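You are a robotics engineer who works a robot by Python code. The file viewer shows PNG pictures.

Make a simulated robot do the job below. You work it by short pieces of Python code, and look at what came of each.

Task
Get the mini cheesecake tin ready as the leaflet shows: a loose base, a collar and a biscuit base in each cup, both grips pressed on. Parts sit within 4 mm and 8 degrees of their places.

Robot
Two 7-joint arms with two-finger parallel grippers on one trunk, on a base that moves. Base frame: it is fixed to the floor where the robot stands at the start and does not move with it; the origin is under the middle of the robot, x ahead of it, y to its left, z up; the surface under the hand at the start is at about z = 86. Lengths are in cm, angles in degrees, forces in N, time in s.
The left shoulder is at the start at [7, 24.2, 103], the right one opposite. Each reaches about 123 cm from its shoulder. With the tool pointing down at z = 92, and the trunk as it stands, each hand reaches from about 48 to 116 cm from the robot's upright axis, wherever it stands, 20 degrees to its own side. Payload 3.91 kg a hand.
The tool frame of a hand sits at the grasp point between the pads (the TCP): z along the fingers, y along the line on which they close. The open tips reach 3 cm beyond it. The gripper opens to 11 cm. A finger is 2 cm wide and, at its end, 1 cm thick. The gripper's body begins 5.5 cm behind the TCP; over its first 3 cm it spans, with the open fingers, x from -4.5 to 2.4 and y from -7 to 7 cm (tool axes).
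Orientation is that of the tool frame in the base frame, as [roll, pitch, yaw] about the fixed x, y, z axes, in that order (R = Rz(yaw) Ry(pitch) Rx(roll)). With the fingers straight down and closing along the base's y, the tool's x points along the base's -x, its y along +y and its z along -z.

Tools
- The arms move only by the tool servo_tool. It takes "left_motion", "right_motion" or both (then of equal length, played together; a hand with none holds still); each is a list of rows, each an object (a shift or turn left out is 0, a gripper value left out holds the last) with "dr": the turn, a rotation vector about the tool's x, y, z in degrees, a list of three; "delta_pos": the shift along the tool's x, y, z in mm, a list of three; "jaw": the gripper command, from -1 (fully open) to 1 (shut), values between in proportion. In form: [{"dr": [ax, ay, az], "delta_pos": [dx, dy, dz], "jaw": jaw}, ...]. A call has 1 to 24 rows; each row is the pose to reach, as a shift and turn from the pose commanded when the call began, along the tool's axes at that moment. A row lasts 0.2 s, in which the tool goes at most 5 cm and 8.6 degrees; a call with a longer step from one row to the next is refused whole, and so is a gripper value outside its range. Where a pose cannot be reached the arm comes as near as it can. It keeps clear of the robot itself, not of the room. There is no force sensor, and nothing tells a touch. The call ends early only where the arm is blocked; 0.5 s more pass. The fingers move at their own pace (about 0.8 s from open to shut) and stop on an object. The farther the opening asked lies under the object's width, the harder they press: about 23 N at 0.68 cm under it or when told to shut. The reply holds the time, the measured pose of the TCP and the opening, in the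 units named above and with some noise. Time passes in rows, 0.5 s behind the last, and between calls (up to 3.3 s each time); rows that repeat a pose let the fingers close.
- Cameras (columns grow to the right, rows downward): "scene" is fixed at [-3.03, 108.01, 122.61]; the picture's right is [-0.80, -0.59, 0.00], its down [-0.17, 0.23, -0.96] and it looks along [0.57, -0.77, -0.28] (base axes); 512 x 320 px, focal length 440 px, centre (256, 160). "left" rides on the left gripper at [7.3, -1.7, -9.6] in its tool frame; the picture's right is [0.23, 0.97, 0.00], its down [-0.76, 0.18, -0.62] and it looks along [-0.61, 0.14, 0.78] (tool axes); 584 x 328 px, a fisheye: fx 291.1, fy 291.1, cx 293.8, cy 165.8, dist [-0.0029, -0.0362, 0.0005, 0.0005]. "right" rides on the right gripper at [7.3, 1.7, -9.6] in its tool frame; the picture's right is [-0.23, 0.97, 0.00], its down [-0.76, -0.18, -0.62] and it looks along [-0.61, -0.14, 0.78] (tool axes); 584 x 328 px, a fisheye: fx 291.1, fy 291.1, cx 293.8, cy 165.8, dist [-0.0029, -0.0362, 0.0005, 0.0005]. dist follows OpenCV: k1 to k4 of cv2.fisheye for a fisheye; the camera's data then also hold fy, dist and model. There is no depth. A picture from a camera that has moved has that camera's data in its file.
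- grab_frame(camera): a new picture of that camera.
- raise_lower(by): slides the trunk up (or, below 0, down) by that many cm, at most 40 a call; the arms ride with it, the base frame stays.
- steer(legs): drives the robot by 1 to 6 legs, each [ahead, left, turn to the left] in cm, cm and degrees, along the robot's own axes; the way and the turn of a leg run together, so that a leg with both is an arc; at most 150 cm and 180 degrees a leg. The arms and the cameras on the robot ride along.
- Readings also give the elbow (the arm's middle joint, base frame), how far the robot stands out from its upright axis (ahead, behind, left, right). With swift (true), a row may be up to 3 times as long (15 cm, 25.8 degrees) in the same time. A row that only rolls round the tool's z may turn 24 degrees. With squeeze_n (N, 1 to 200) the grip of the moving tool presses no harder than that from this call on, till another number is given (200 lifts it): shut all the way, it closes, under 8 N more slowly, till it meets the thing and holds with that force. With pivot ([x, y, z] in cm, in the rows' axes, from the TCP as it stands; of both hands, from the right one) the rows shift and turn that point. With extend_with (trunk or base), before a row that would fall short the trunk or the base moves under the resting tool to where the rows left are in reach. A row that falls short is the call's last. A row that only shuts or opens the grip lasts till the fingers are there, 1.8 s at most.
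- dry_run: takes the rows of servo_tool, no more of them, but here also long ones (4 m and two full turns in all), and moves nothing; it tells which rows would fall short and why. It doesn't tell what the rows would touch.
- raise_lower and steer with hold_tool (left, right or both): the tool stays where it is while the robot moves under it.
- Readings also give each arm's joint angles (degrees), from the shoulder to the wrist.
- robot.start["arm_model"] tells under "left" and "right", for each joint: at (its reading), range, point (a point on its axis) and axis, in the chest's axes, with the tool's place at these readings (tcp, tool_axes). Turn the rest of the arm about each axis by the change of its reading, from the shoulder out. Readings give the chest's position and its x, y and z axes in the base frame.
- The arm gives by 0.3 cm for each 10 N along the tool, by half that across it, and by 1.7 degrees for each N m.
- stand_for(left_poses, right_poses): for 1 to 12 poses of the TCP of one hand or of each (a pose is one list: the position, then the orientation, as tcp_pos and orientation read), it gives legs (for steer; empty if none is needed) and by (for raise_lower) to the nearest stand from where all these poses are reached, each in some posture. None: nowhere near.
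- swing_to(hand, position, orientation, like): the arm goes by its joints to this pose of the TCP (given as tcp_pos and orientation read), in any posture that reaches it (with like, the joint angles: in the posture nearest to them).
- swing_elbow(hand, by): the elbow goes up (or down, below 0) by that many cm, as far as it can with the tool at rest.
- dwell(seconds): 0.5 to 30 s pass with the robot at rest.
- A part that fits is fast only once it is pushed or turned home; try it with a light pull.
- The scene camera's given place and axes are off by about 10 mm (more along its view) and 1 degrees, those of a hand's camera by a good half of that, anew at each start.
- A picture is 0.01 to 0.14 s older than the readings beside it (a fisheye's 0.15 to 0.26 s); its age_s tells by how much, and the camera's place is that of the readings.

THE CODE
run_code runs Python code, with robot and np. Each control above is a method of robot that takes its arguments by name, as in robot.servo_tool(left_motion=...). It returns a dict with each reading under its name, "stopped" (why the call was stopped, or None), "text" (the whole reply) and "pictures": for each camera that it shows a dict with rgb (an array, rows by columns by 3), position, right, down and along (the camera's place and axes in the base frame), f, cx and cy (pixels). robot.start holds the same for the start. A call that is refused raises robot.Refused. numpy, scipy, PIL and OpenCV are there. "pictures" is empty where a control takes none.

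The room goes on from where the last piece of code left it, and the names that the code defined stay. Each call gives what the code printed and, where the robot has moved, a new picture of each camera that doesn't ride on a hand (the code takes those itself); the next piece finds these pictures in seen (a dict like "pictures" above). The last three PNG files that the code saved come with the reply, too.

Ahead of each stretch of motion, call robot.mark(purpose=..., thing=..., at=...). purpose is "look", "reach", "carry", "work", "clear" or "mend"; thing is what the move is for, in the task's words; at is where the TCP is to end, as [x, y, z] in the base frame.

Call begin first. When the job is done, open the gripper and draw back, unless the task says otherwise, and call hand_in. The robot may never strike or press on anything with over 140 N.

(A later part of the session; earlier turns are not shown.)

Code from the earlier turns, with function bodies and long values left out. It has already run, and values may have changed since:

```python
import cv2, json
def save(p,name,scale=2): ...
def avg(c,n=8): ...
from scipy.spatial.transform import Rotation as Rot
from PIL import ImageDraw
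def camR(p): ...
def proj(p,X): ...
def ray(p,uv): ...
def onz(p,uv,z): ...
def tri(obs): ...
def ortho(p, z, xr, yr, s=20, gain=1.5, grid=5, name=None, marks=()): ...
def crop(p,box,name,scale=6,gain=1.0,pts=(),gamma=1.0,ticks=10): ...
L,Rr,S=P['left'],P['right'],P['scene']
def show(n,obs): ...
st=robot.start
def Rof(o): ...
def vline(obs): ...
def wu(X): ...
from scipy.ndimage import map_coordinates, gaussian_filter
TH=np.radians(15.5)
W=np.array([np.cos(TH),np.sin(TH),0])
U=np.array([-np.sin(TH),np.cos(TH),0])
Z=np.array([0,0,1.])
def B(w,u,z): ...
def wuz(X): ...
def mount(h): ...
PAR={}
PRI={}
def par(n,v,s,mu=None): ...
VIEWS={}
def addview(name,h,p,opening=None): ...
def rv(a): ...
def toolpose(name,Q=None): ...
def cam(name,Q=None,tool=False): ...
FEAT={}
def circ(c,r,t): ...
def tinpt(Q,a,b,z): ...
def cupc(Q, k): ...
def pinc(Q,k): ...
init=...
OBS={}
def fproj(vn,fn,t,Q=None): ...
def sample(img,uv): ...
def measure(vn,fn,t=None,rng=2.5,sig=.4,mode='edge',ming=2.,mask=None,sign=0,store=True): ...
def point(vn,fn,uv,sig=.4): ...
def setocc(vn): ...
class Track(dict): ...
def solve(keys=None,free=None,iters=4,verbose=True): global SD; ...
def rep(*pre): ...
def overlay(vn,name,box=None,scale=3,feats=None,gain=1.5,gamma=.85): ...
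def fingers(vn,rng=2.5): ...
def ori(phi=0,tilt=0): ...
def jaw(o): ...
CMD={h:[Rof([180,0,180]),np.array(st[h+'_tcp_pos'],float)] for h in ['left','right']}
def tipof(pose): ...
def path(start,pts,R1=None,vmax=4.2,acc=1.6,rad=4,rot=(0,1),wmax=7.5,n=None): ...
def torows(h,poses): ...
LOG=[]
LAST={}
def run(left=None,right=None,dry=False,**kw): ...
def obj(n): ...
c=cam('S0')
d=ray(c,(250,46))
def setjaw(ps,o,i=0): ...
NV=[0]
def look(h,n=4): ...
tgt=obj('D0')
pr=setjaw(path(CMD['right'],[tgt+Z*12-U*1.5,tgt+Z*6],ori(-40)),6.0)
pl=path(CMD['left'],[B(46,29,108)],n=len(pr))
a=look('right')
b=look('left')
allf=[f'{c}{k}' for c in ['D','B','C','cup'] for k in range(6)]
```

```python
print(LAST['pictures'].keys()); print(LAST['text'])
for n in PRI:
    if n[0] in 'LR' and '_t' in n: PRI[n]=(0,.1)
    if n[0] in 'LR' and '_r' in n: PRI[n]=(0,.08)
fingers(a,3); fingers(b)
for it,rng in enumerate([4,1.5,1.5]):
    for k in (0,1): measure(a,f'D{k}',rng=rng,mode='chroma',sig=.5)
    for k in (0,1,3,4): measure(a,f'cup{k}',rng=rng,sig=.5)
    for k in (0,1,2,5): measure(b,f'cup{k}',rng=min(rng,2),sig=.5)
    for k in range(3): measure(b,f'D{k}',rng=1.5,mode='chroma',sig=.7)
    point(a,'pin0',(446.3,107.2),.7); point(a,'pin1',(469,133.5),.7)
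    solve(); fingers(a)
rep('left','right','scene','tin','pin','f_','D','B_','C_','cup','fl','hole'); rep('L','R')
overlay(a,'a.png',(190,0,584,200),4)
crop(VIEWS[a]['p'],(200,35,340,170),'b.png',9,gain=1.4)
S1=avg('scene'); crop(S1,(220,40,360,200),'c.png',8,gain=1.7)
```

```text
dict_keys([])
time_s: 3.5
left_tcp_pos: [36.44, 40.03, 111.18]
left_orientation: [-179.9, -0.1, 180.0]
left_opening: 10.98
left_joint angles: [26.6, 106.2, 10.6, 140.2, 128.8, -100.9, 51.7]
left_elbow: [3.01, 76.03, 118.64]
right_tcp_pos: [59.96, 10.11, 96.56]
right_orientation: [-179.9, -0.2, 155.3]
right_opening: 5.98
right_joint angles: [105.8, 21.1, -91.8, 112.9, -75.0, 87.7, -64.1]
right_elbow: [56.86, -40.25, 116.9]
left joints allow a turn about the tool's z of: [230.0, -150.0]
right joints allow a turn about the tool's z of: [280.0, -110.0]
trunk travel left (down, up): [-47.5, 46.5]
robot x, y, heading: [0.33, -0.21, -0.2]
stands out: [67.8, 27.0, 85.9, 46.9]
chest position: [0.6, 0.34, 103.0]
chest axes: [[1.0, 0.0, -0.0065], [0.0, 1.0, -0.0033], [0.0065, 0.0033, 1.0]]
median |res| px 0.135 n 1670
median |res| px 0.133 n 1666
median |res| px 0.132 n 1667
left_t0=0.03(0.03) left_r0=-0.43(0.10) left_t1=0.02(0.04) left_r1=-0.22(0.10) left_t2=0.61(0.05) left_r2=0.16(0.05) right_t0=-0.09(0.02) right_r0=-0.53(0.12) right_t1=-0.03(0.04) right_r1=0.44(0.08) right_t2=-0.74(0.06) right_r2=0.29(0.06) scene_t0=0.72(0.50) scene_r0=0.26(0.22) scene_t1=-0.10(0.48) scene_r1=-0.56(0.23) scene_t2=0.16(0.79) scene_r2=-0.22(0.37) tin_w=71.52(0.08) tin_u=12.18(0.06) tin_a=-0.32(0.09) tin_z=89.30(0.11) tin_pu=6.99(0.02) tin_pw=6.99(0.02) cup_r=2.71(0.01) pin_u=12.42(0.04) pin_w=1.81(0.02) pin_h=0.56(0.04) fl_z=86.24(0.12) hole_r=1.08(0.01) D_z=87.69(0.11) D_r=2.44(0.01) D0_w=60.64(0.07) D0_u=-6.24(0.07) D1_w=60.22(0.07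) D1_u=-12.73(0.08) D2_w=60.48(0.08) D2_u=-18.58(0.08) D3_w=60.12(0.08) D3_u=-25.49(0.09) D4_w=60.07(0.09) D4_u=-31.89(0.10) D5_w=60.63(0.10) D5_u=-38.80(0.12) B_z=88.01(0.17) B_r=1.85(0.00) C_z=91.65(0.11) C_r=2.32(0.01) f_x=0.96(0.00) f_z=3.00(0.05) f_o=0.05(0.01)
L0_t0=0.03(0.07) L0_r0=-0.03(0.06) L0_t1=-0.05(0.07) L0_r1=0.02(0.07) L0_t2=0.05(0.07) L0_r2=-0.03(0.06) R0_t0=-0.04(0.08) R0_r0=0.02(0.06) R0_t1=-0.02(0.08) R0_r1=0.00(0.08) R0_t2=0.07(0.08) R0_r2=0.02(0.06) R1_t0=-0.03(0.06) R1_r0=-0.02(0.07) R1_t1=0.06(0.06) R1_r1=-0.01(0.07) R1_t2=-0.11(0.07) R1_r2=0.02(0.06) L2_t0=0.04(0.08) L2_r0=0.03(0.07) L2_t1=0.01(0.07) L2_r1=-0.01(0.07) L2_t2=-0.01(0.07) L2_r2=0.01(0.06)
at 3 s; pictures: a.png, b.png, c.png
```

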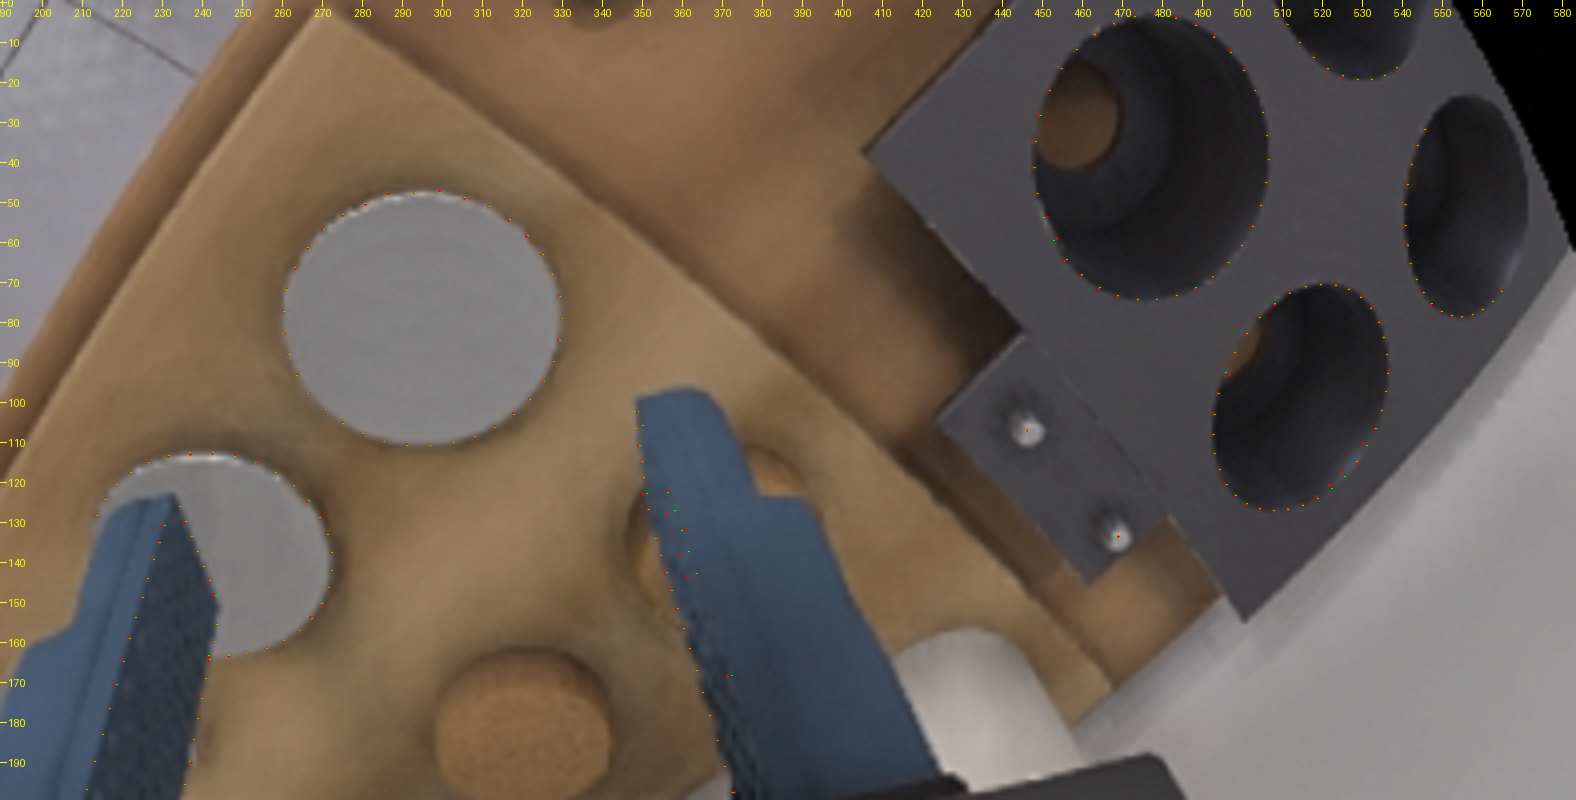

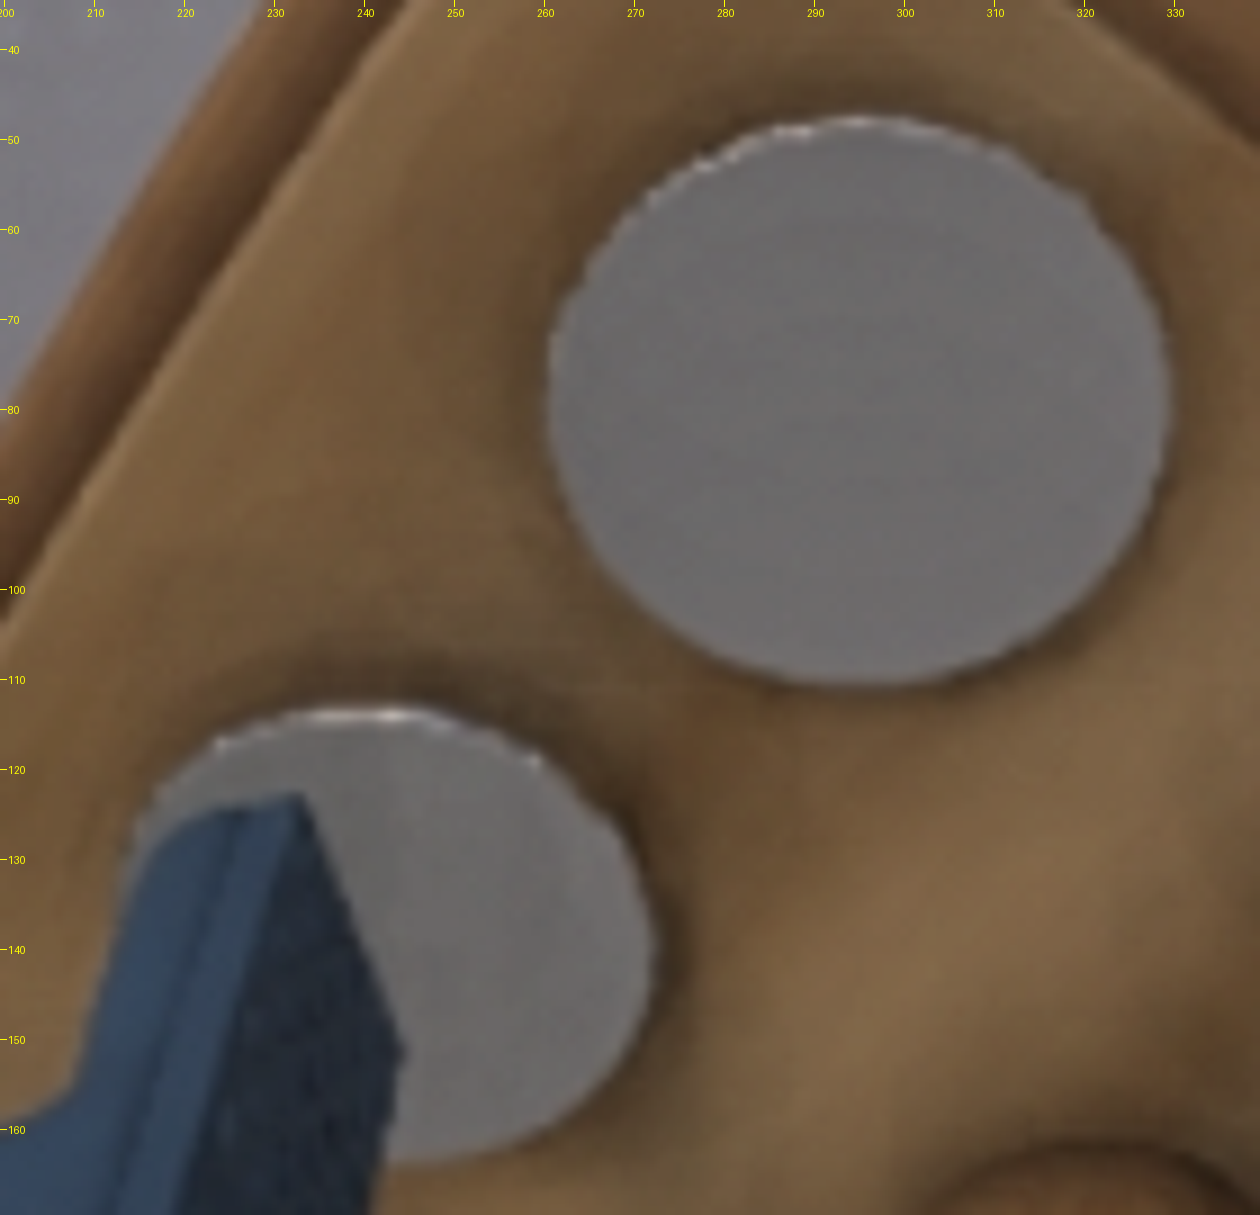

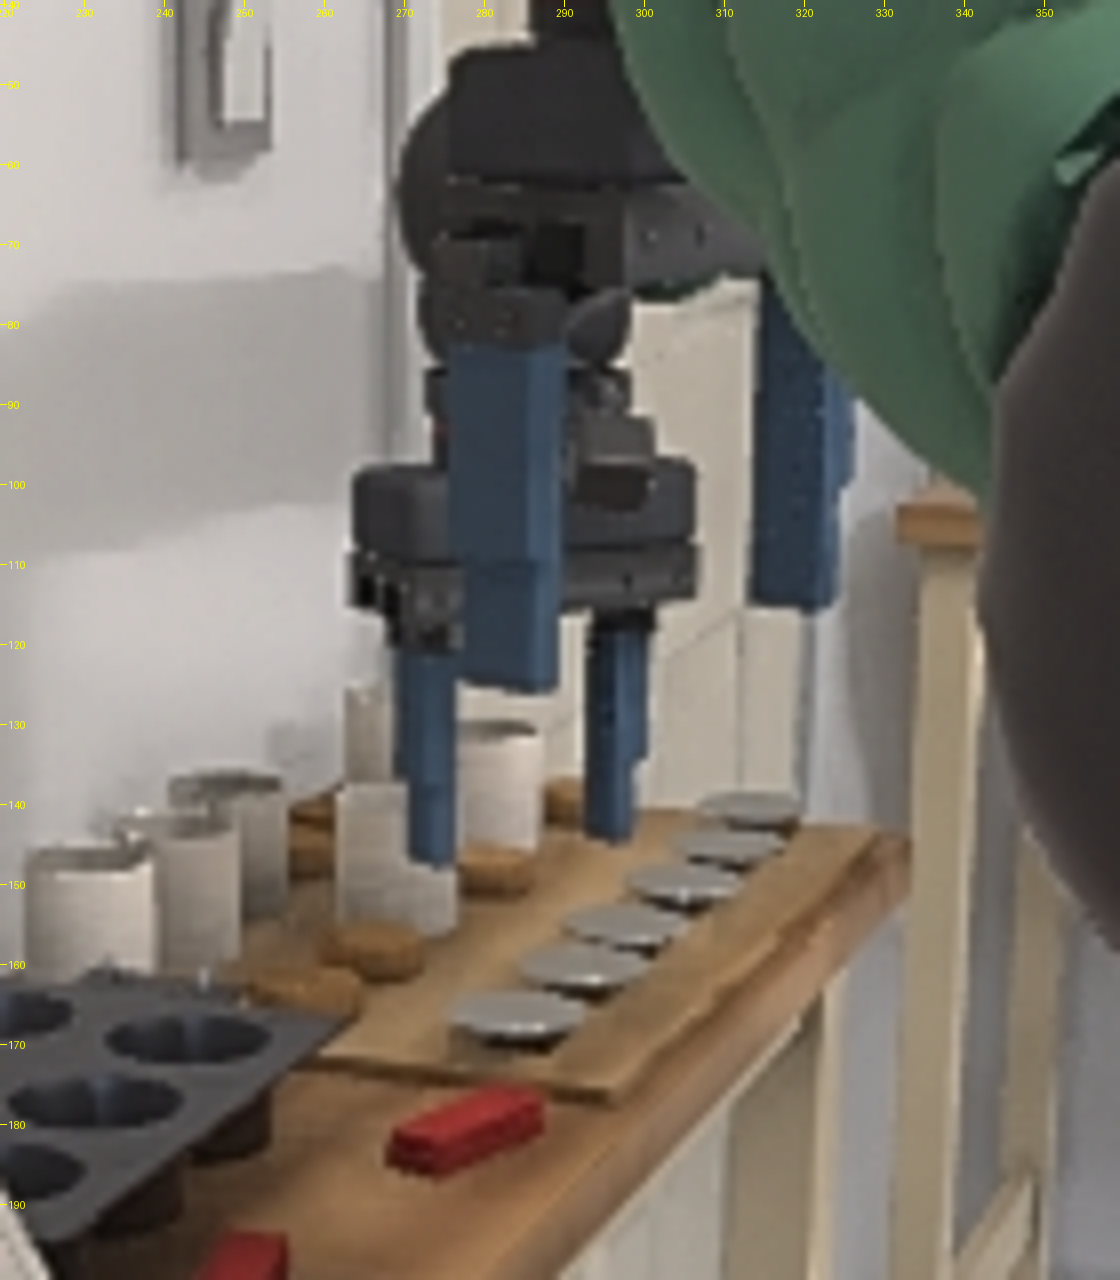

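```python
def offset(vn):
    v=VIEWS[vn]; return tipof(toolpose(vn))-tipof(v['cmd'])
def hold(p,j=None): return [[p[0],p[1],j]]
def down(start,X,R=None,n=None): return path(start,[X],R,vmax=3,acc=1.3,n=n)
off=offset(a); print(wuz(off))
tgt=obj('D0')-Z*.4
ps=down(CMD['right'],tgt-off); ps+=hold(ps[-1],1.0)
print([wuz(tipof(p)).round(2) for p in ps])
run(right=ps,squeeze_n=8)
c=look('right'); overlay(c,'a.png',(190,60,420,220),7,feats=['D0','D1'])
S1=avg('scene'); crop(S1,(240,120,340,200),'c.png',10,gain=1.7)
```

```text
[-0.05814918 -0.23935467  0.14061825]
[array([60.67, -6.21, 92.98]), array([60.68, -6.15, 91.48]), array([60.69, -6.07, 89.16]), array([60.69, -6.02, 87.65]), array([60.7 , -6.  , 87.15]), array([60.7 , -6.  , 87.15])]
right rows 6 tip [60.7  -6.   87.15] err [-0.02 -0.04  0.24] [-0.02  0.28 -0.2 ] open 4.71 q [102.3, 20.6, -95.2, 113.9, -79.9, 84.5, -63.0] elbow [57.43, -39.97, 113.72]
R3 cam-tool minus cmd [-0.03 -0.1   0.14] [-0.01  0.34 -0.13] minus reading [-0.   -0.06 -0.11]
at 6 s; pictures: scene, a.png, c.png
```

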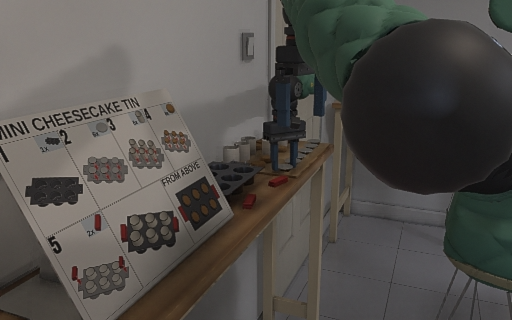

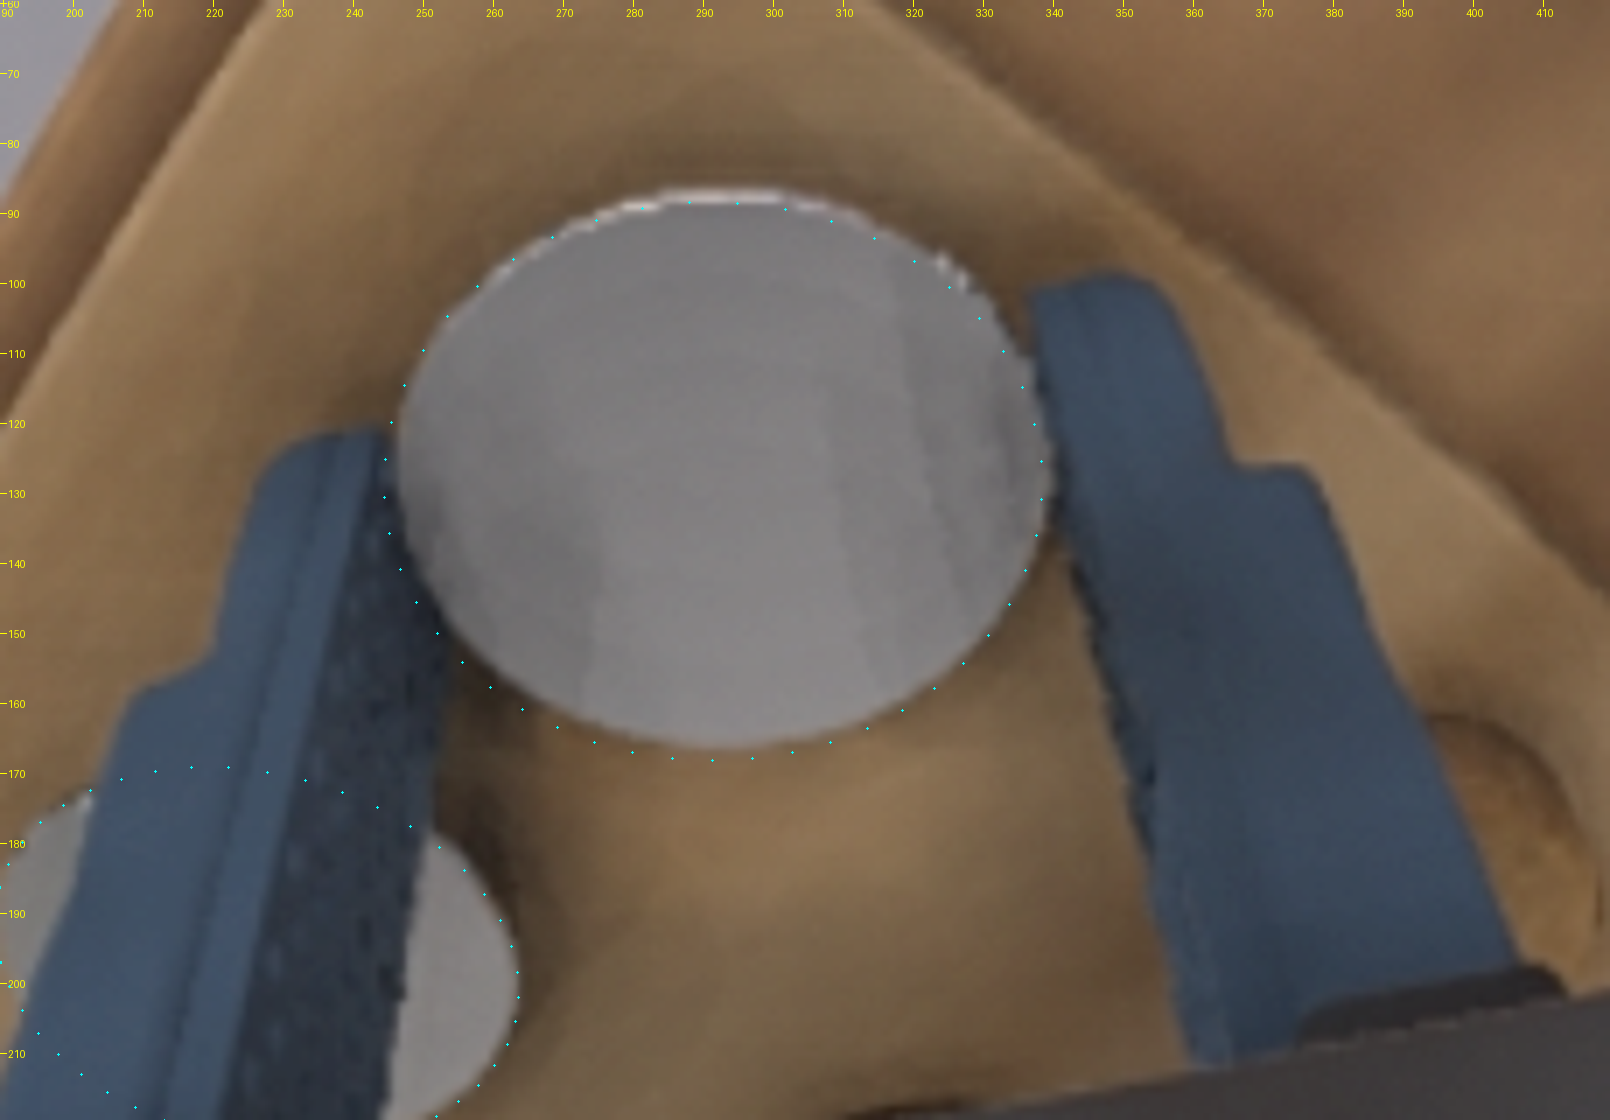

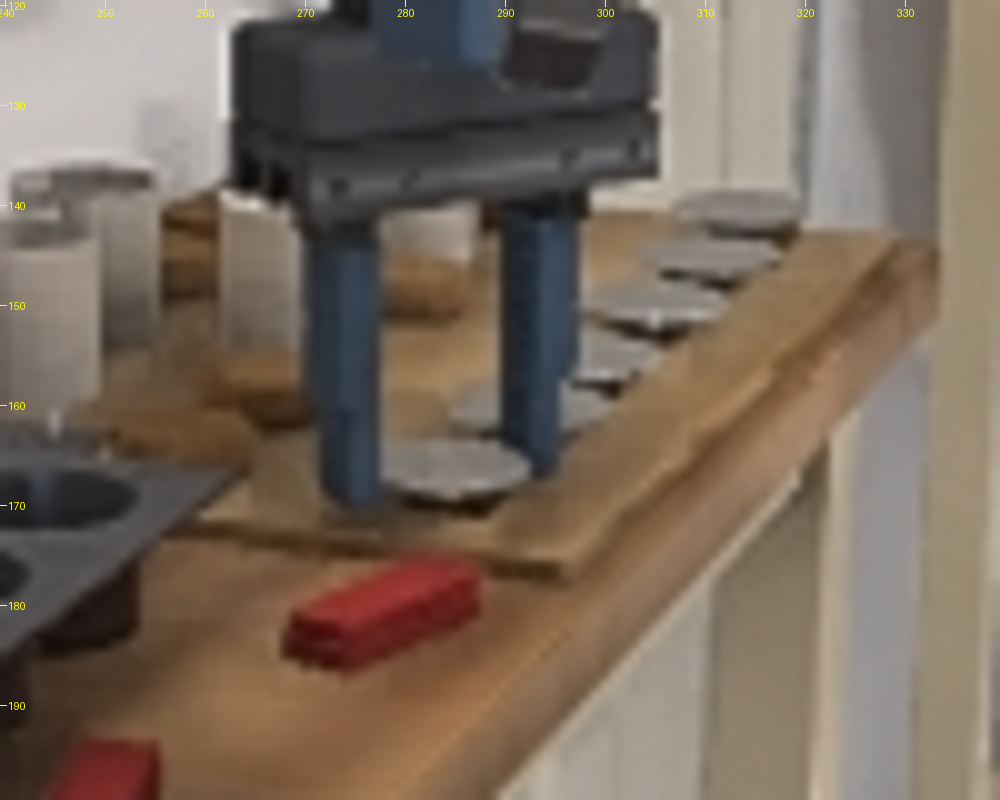

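```python
def sil(c,r,hgt,t,C,e1=W,e2=U,ax=Z):
    n=np.cos(t)[:,None]*e1+np.sin(t)[:,None]*e2; p=c+r*n
    f=np.sum(n*(C-p),1)/np.linalg.norm(C-p,axis=1)
    return p-ax*hgt*np.clip(f*30+.5,0,1)[:,None]
par('D_h',.2,.04); par('B_h',1.2,.2); PAR['D_z']+=.1; PRI['D_r']=(2.41,.03)
for cl in 'DB':
    for k in range(6):
        FEAT[f'{cl}{k}']=(lambda Q,t,v,c=cl,k=k: sil(B(Q[f'{c}{k}_w'],Q[f'{c}{k}_u'],Q[c+'_z']),Q[c+'_r'],Q[c+'_h'],t,v['p']['position']),False)
for k in list(OBS):
    if k[1][0]=='D' and k[1].endswith('c') and k[0]!='S0': OBS.pop(k)
def held(vn,cl,z0,tilt=0,x0=0):
    """held part, top centre in the tool frame; tilt = the tool's lean at the pick"""
    n='H'+vn; par(n+'_x',x0,.5); par(n+'_y',0,.04); par(n+'_z',z0,.3); par(n+'_a',0,1.); par(n+'_b',0,3.)
    Rl=ori(0,tilt).T@np.stack([-W,U,Z],1); C=mount(VIEWS[vn]['h'])[1]
    def f(Q,t,v):
        R=rv([Q[n+'_a'],Q[n+'_b'],0])@Rl
        return sil(np.array([Q[n+'_x'],Q[n+'_y'],Q[n+'_z']]),Q[cl+'_r'],Q.get(cl+'_h',0),t,C,R[:,0],R[:,1],R[:,2])
    FEAT[n]=(f,True); return n
def unocc(vn,fn,t):
    uv=fproj(vn,fn,t).round().astype(int); return ~VIEWS[vn]['occ'][np.clip(uv[:,1],0,327),np.clip(uv[:,0],0,583)]
T72=np.linspace(0,2*np.pi,60,endpoint=False)
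n=held(c,'D',2.5)
for rng in (4,1.5):
    measure(c,n,T72,rng=rng,mode='chroma',mask=unocc(c,n,T72)); solve([(c,n)],free=lambda s:s.startswith(n))
rep(n)
cup=cupc(PAR,0); t0=tipof(CMD['right'])
ps=path(CMD['right'],[t0+Z*6.5,cup+Z*4.5-off,cup+Z*2.5-off],ori(-5),rot=(.12,.9),vmax=3.5)
print([wuz(tipof(p)).round(1) for p in ps])
robot.mark(purpose='carry',thing='loose base',at=(cup+Z*3.2).tolist())
run(right=ps)
d=look('right'); overlay(d,'a.png',(100,0,584,240),3,feats=[f'cup{k}' for k in range(6)]+[n])
```

```text
median |res| px 0.256 n 53
median |res| px 0.163 n 52
HR3_x=-0.06(0.02) HR3_y=-0.02(0.01) HR3_z=2.62(0.04) HR3_a=0.11(0.34) HR3_b=2.45(0.40)
[array([60.7, -6. , 87.8]), array([60.7, -6. , 89.8]), array([61.2, -5.3, 92.5]), array([62.6, -3.1, 93.6]), array([64.1, -0.7, 93.7]), array([65.7,  1.8, 93.7]), array([67.2,  4.2, 93.4]), array([68. ,  5.4, 92.3]), array([68. ,  5.4, 91.7])]
right rows 9 tip [68.04  5.45 91.66] err [-0.19 -0.11  0.19] [0.11 0.09 0.1 ] open 4.71 q [101.5, 7.0, -90.3, 97.6, -78.8, 89.4, -99.9] elbow [59.95, -27.14, 113.86]
R4 cam-tool minus cmd [ 0.1  -0.12  0.23] [0.04 0.07 0.13] minus reading [ 0.29 -0.01  0.04]
at 8 s; pictures: scene, a.png
```

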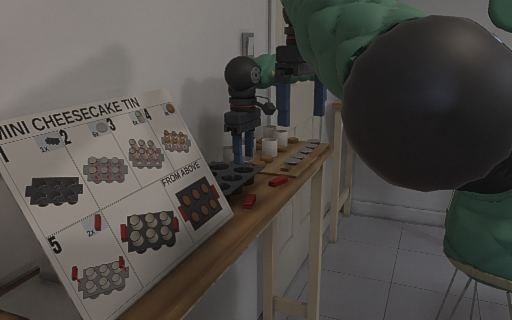

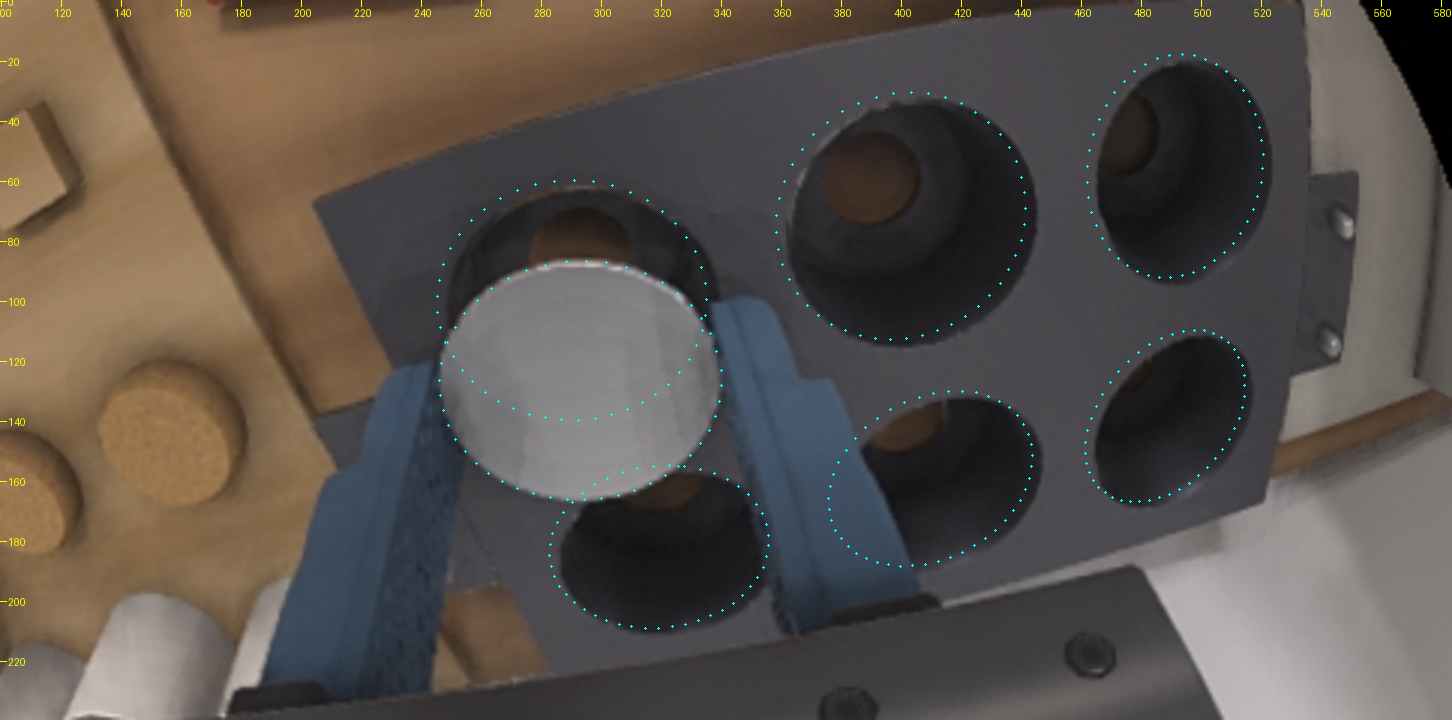

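```python
def fitcups(vn,ks=range(6),mask=None,full=False,r0=5):
    v=VIEWS[vn]
    for rng in (r0,2,1.3):
        for k in ks:
            fn=f'cup{k}'; t=np.linspace(0,2*np.pi,48,endpoint=False)
            measure(vn,fn,t,rng=rng,sig=.5,mask=unocc(vn,fn,t),sign=1)
        keys=[k for k in OBS if k[0]==vn and not FEAT[k[1]][1]]
        solve(keys,free=lambda s:s.startswith(vn+'_'),verbose=False)
    if full: solve()
def occ_held(vn,n,grow=5):
    uv=fproj(vn,n,T72); m=np.zeros((328,584),np.uint8); cv2.fillPoly(m,[uv.round().astype(np.int32)],1)
    VIEWS[vn]['occ']|=cv2.dilate(m,np.ones((grow,grow),np.uint8))>0
def inhand(vn,cl,z0,tilt=0,x0=0,mode='chroma',r0=4):
    n=held(vn,cl,z0,tilt,x0)
    for rng in (r0,2,1.3):
        measure(vn,n,T72,rng=rng,mode=mode,mask=unocc(vn,n,T72)); solve([(vn,n)],free=lambda s:s.startswith(n),verbose=False)
    rep(n); occ_held(vn,n); return n
def heldpos(n): return np.array([PAR[n+'_x'],PAR[n+'_y'],PAR[n+'_z']])
n=inhand(d,'D',2.6,mode='edge'); fitcups(d)
for vn in ('L0','R0'): OBS.pop((vn,'cup0c'),None)
fingers(d); solve(); rep('right','tin','pin','f_','D_','cup','fl','hole',d+'_',n)
R,t=toolpose(d); print('disc minus cup',wuz(t+R@heldpos(n)-cupc(PAR,0)).round(2),'off',wuz(offset(d)).round(2))
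overlay(d,'a.png',(190,0,560,230),4)
```

```text
HR4_x=-0.11(0.02) HR4_y=-0.05(0.01) HR4_z=2.75(0.04) HR4_a=-0.56(0.35) HR4_b=0.73(0.45)
median |res| px 0.142 n 2026
right_t0=-0.09(0.02) right_r0=-0.64(0.09) right_t1=-0.06(0.04) right_r1=0.46(0.07) right_t2=-0.77(0.05) right_r2=0.32(0.06) tin_w=71.58(0.06) tin_u=12.26(0.04) tin_a=-0.23(0.08) tin_z=89.42(0.08) tin_pu=6.98(0.01) tin_pw=6.98(0.02) cup_r=2.71(0.01) pin_u=12.41(0.03) pin_w=1.81(0.02) pin_h=0.56(0.04) fl_z=86.36(0.10) hole_r=1.08(0.01) D_z=87.87(0.09) D_r=2.42(0.01) f_x=0.97(0.00) f_z=3.00(0.05) f_o=0.06(0.01) D_h=0.16(0.03) R4_t0=-0.04(0.04) R4_r0=-0.03(0.06) R4_t1=-0.12(0.04) R4_r1=0.00(0.07) R4_t2=-0.07(0.05) R4_r2=-0.08(0.06) HR4_x=-0.00(0.04) HR4_y=-0.02(0.01) HR4_z=2.61(0.08) HR4_a=-0.53(0.35) HR4_b=0.27(0.46)
disc minus cup [ 0.01 -0.1   2.79] off [ 0.03 -0.23  0.16]
at 8 s; pictures: a.png
```

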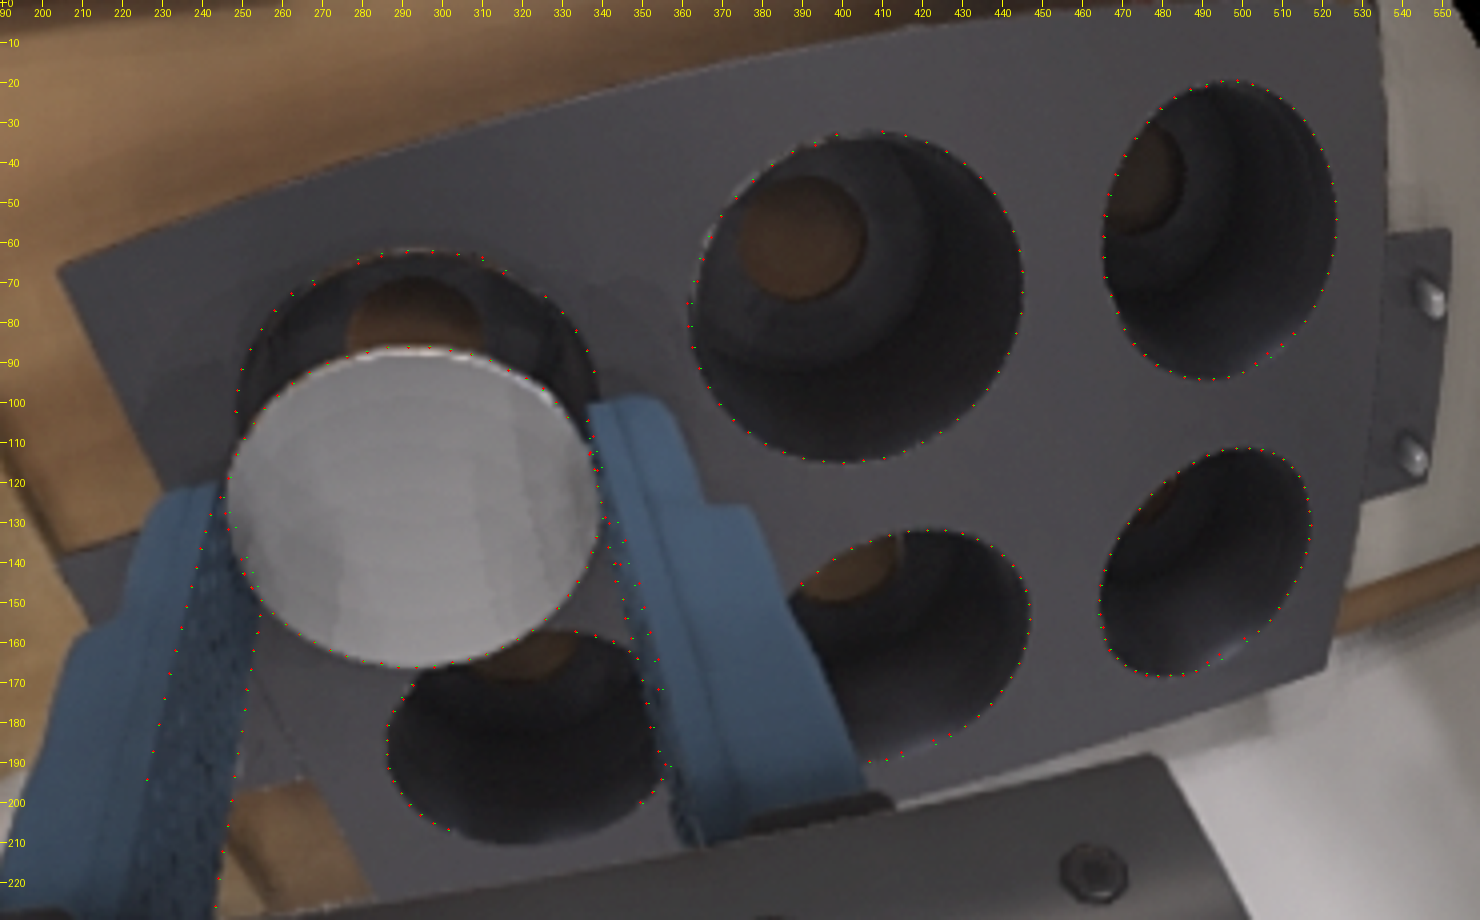

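```python
def placecmd(vn,n,k,ztip):
    R,t=toolpose(vn); dxy=cupc(PAR,k)-(t+R@heldpos(n)); dxy[2]=ztip-tipof((R,t))[2]
    print('correction',wuz(dxy).round(2)); return tipof(VIEWS[vn]['cmd'])+dxy
X=placecmd(d,n,0,PAR['tin_z']+.15)
ps=down(CMD['right'],X); ps+=hold(ps[-1])+hold(ps[-1],jaw(6.0))
run(right=ps)
e=look('right'); overlay(e,'a.png',(190,30,480,230),5,feats=['cup0','cup1','cup3'])
```

```text
correction [-0.01  0.1  -2.25]
right rows 5 tip [68.04  5.54 89.41] err [-0.13 -0.07  0.08] [0.02 0.2  0.1 ] open 6.0 q [101.1, 6.8, -91.8, 97.8, -79.4, 87.9, -99.8] elbow [60.17, -26.89, 113.1]
R5 cam-tool minus cmd [-0.03 -0.03 -0.02] [-0.04  0.17  0.04] minus reading [ 0.11  0.04 -0.1 ]
at 10 s; pictures: scene, a.png
```

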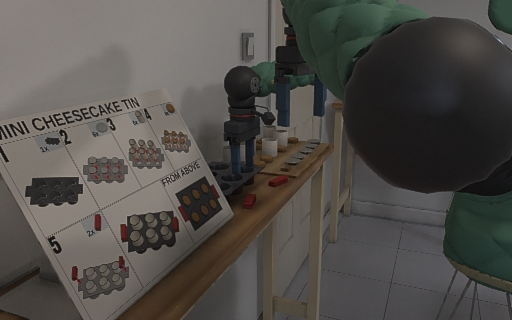

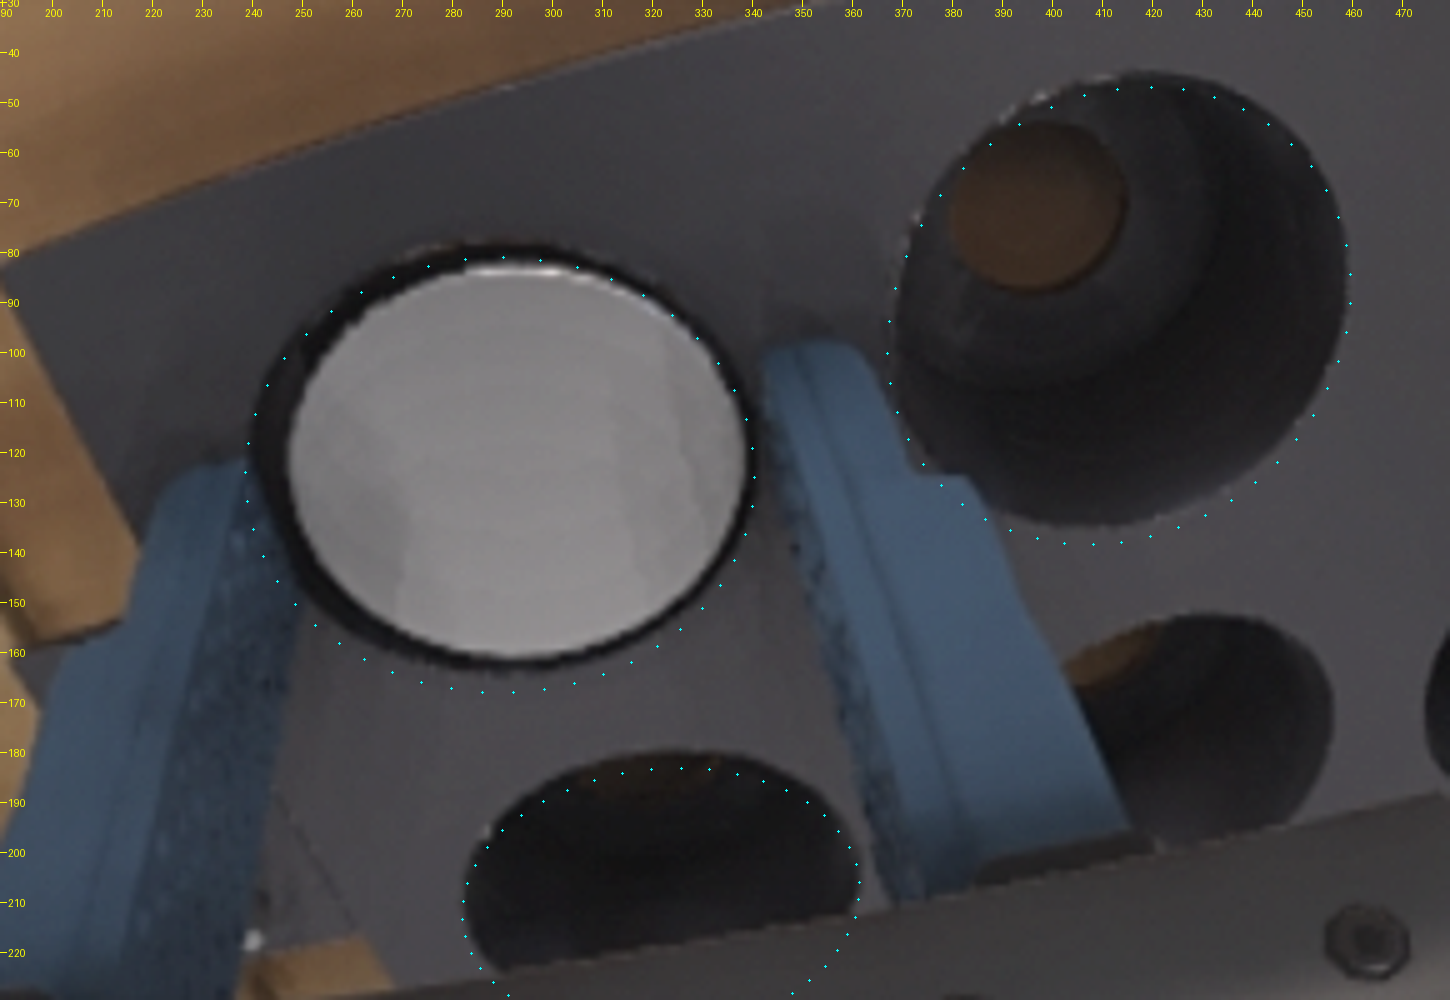

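```python
print(LAST['time_s'])
for i in range(3):
    r=robot.grab_frame(camera='right'); p=r['pictures']['right']; print(r['text'],r['taken'],p['age_s'],p['position'])
print(VIEWS[e]['p']['position'])
e2=look('right'); overlay(e2,'a.png',(190,30,480,230),5,feats=['cup0','cup1','cup3'])
```

```text
9.8
taken  0.179 [ 56.6   23.84 102.01]
taken  0.179 [ 56.6   23.84 102.01]
taken  0.179 [ 56.6   23.84 102.01]
[ 56.6   23.84 102.01]
R6 cam-tool minus cmd [-0.03 -0.03 -0.02] [-0.04  0.17  0.04] minus reading [ 0.11  0.04 -0.1 ]
at 10 s; pictures: a.png
```

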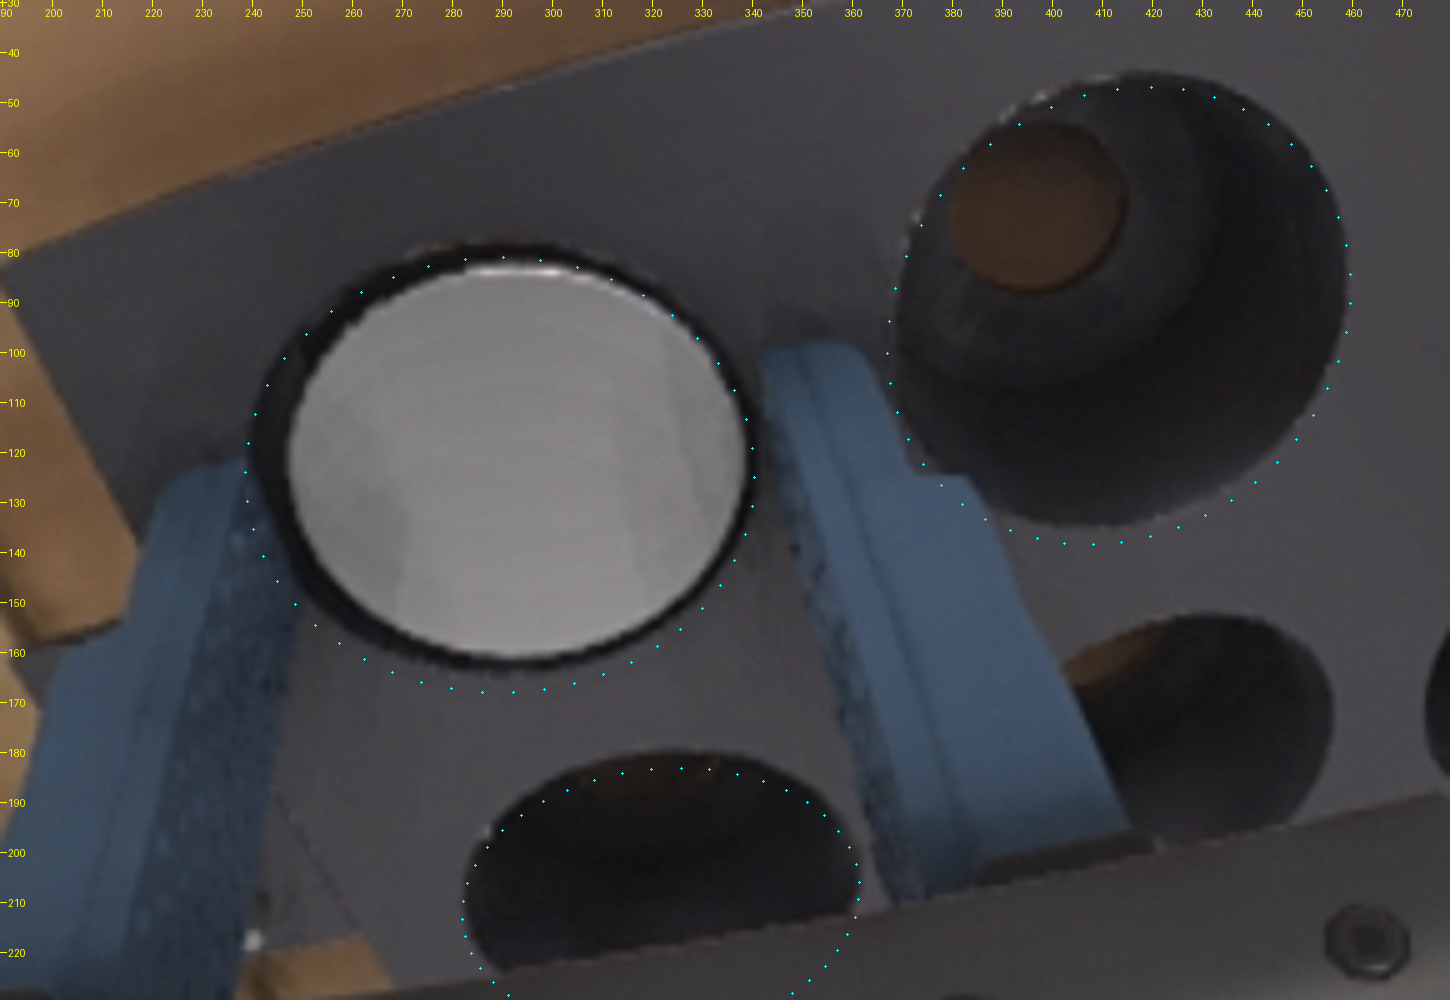

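```python
print([(h,r['time_s']) for h,_,r in LOG])
fitcups(e,[1,2,3,4,5]); rep(e+'_'); print('off',wuz(offset(e)).round(2))
OFF=np.array([0,0,0.])+B(0,-.18,.14)
def soft(ps,frac=.25):
    # split the last step so that the arm is at rest in the picture
    a,b=ps[-2],ps[-1]; return ps[:-1]+[[b[0],b[1]+(a[1]-b[1])*frac,b[2]],b]
def go_pick(start,name,R,hz,zc,o,lift=None):
    t0=tipof(start); X=obj(name)-OFF
    ps=path(start,[[t0[0],t0[1],zc],[X[0],X[1],zc],X+Z*hz],R,rot=(.1,.9),vmax=4)
    return setjaw(soft(ps),o,1)
robot.mark(purpose='reach',thing='loose base',at=(obj('D1')+Z*2.6).tolist())
ps=go_pick(CMD['right'],'D1',ori(-40),3,94,6.0); print([wuz(tipof(p)).round(1) for p in ps])
run(right=ps)
a=look('right'); overlay(a,'a.png',(100,0,584,240),3,feats=allf)
```

```text
[('left', 3.5), ('right', 3.5), ('right', 6.2), ('right', 8.5), ('right', 9.8)]
R5_t0=0.10(0.01) R5_r0=0.03(0.05) R5_t1=-0.04(0.01) R5_r1=-0.04(0.07) R5_t2=0.20(0.02) R5_r2=0.08(0.04)
off [ 0.05 -0.1   0.18]
[array([68. ,  5.5, 90.2]), array([67.9,  5.2, 92.4]), array([66.6,  2.3, 94. ]), array([65.1, -1.2, 94. ]), array([63.6, -4.7, 94. ]), array([62.2, -8.2, 94. ]), array([ 60.7, -11.6,  93.4]), array([ 60.3, -12.5,  91.5]), array([ 60.3, -12.5,  90.9]), array([ 60.3, -12.5,  90.7])]
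right rows 10 tip [ 60.32 -12.46  90.73] err [-0.05 -0.04  0.12] [-0.23  0.19  0.1 ] open 6.0 q [104.1, 27.6, -93.3, 116.1, -77.5, 87.6, -67.8] elbow [54.91, -46.29, 114.51]
R7 cam-tool minus cmd [-0.06 -0.19  0.06] [-0.17  0.34  0.17] minus reading [-0.01 -0.15 -0.06]
at 12 s; pictures: scene, a.png
```

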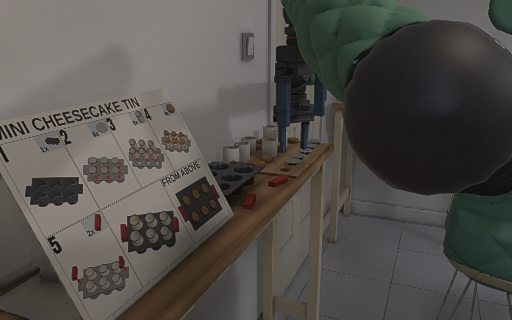

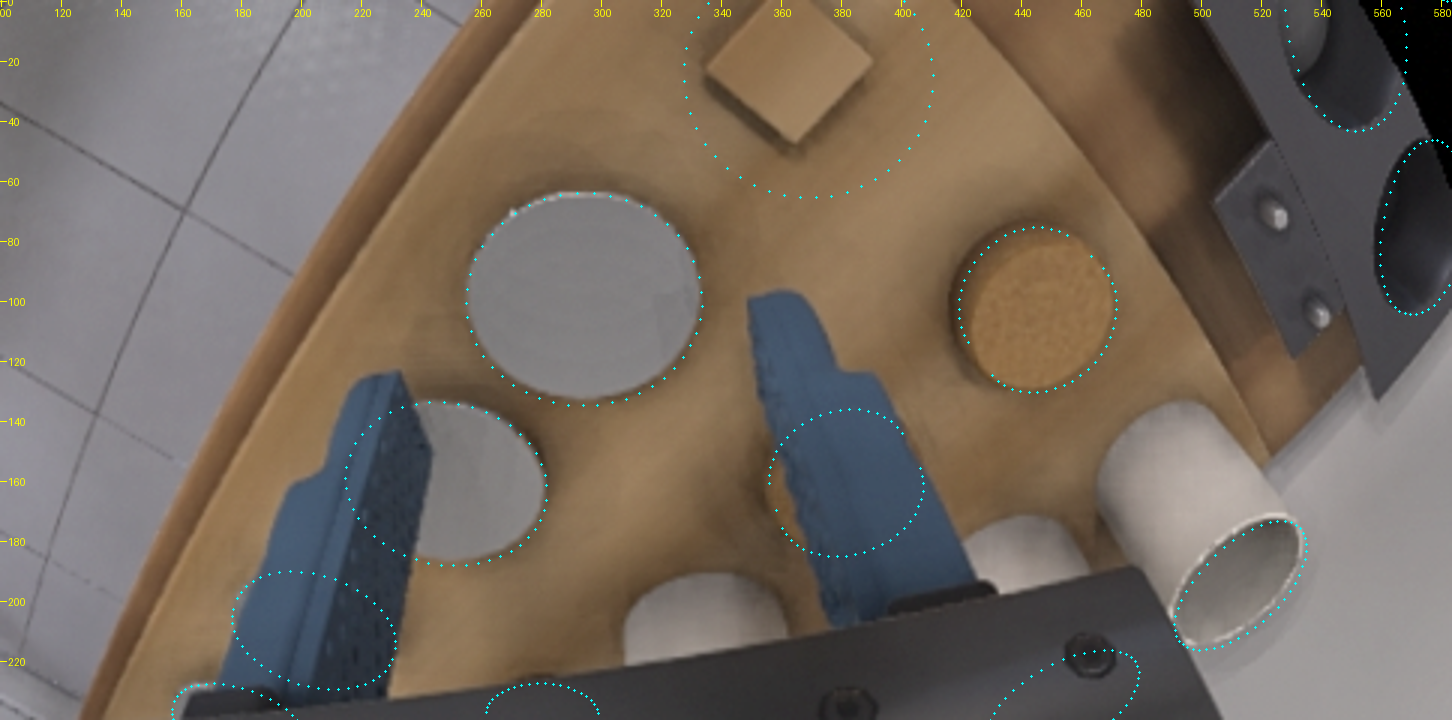

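```python
GONE={'D0'}
def visible(vn,fn,t):
    ok=unocc(vn,fn,t); c=cam(vn); X=FEAT[fn][0](PAR,t,VIEWS[vn]); d=X-c['position']
    ok&=(d@c['along'])>0.45*np.linalg.norm(d,axis=1)
    for k in range(6):   # hidden by a standing collar?
        if f'C{k}' in GONE or fn==f'C{k}': continue
        o=obj(f'C{k}')
        for s in np.linspace(0,1,25):
            q=X-d*s*.6; ok&=~((np.hypot(*(q-o)[:,:2].T)<PAR['C_r']+.25)&(q[:,2]<o[2]+.2))
    return ok
def fitboard(vn,r0=4,full=False):
    t=np.linspace(0,2*np.pi,48,endpoint=False); names=[f'{c}{k}' for c in 'DBC' for k in range(6) if f'{c}{k}' not in GONE]
    for rng in (r0,2,1.3):
        for fn in names:
            m=visible(vn,fn,t)
            if m.sum()<14: OBS.pop((vn,fn),None); continue
            measure(vn,fn,t,rng=rng,sig={'D':.5,'B':1.,'C':.7}[fn[0]],mask=m,mode={'D':'chroma','B':'edge','C':'ridge'}[fn[0]])
        here={k[1] for k in OBS if k[0]==vn}
        keys=[k for k in OBS if k[1] in here or k[1][:-1] in here]
        solve(keys,free=lambda s:s.startswith(vn+'_') or s[:2] in here,verbose=False,iters=3)
    if full: solve(iters=3)
    print('seen',sorted(here),'off',wuz(offset(vn)).round(2))
def pick_carry(vn,name,dz,k,R,zc,hz,**kw):
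    off=offset(vn); ps=down(CMD['right'],obj(name)+Z*dz-off); ps+=hold(ps[-1],1.0)
    robot.mark(purpose='reach',thing=THING[name[0]],at=(obj(name)+Z*(dz+3)).tolist())
    return ps
THING={'D':'loose base','C':'collar','B':'biscuit base'}
fitboard(a,full=True); rep('right','tin','D','B_','C_','f_')
overlay(a,'a.png',(190,40,560,240),4)
```

```text
median |res| px 0.151 n 2307
seen ['B0', 'D1', 'D2'] off [-0.08 -0.19  0.15]
right_t0=-0.10(0.02) right_r0=-0.63(0.08) right_t1=-0.06(0.04) right_r1=0.49(0.06) right_t2=-0.77(0.05) right_r2=0.30(0.05) tin_w=71.57(0.05) tin_u=12.29(0.03) tin_a=-0.24(0.07) tin_z=89.30(0.07) tin_pu=6.99(0.01) tin_pw=6.99(0.01) D_z=87.74(0.08) D_r=2.42(0.01) D0_w=60.70(0.04) D0_u=-6.13(0.04) D1_w=60.30(0.04) D1_u=-12.62(0.04) D2_w=60.55(0.04) D2_u=-18.54(0.05) D3_w=60.18(0.06) D3_u=-25.43(0.07) D4_w=60.13(0.06) D4_u=-31.83(0.08) D5_w=60.70(0.07) D5_u=-38.73(0.09) B_z=87.97(0.14) B_r=1.87(0.03) C_z=91.64(0.08) C_r=2.32(0.01) f_x=0.97(0.00) f_z=3.00(0.05) f_o=0.06(0.01) D_h=0.14(0.02) B_h=1.33(0.09)
at 12 s; pictures: a.png
```

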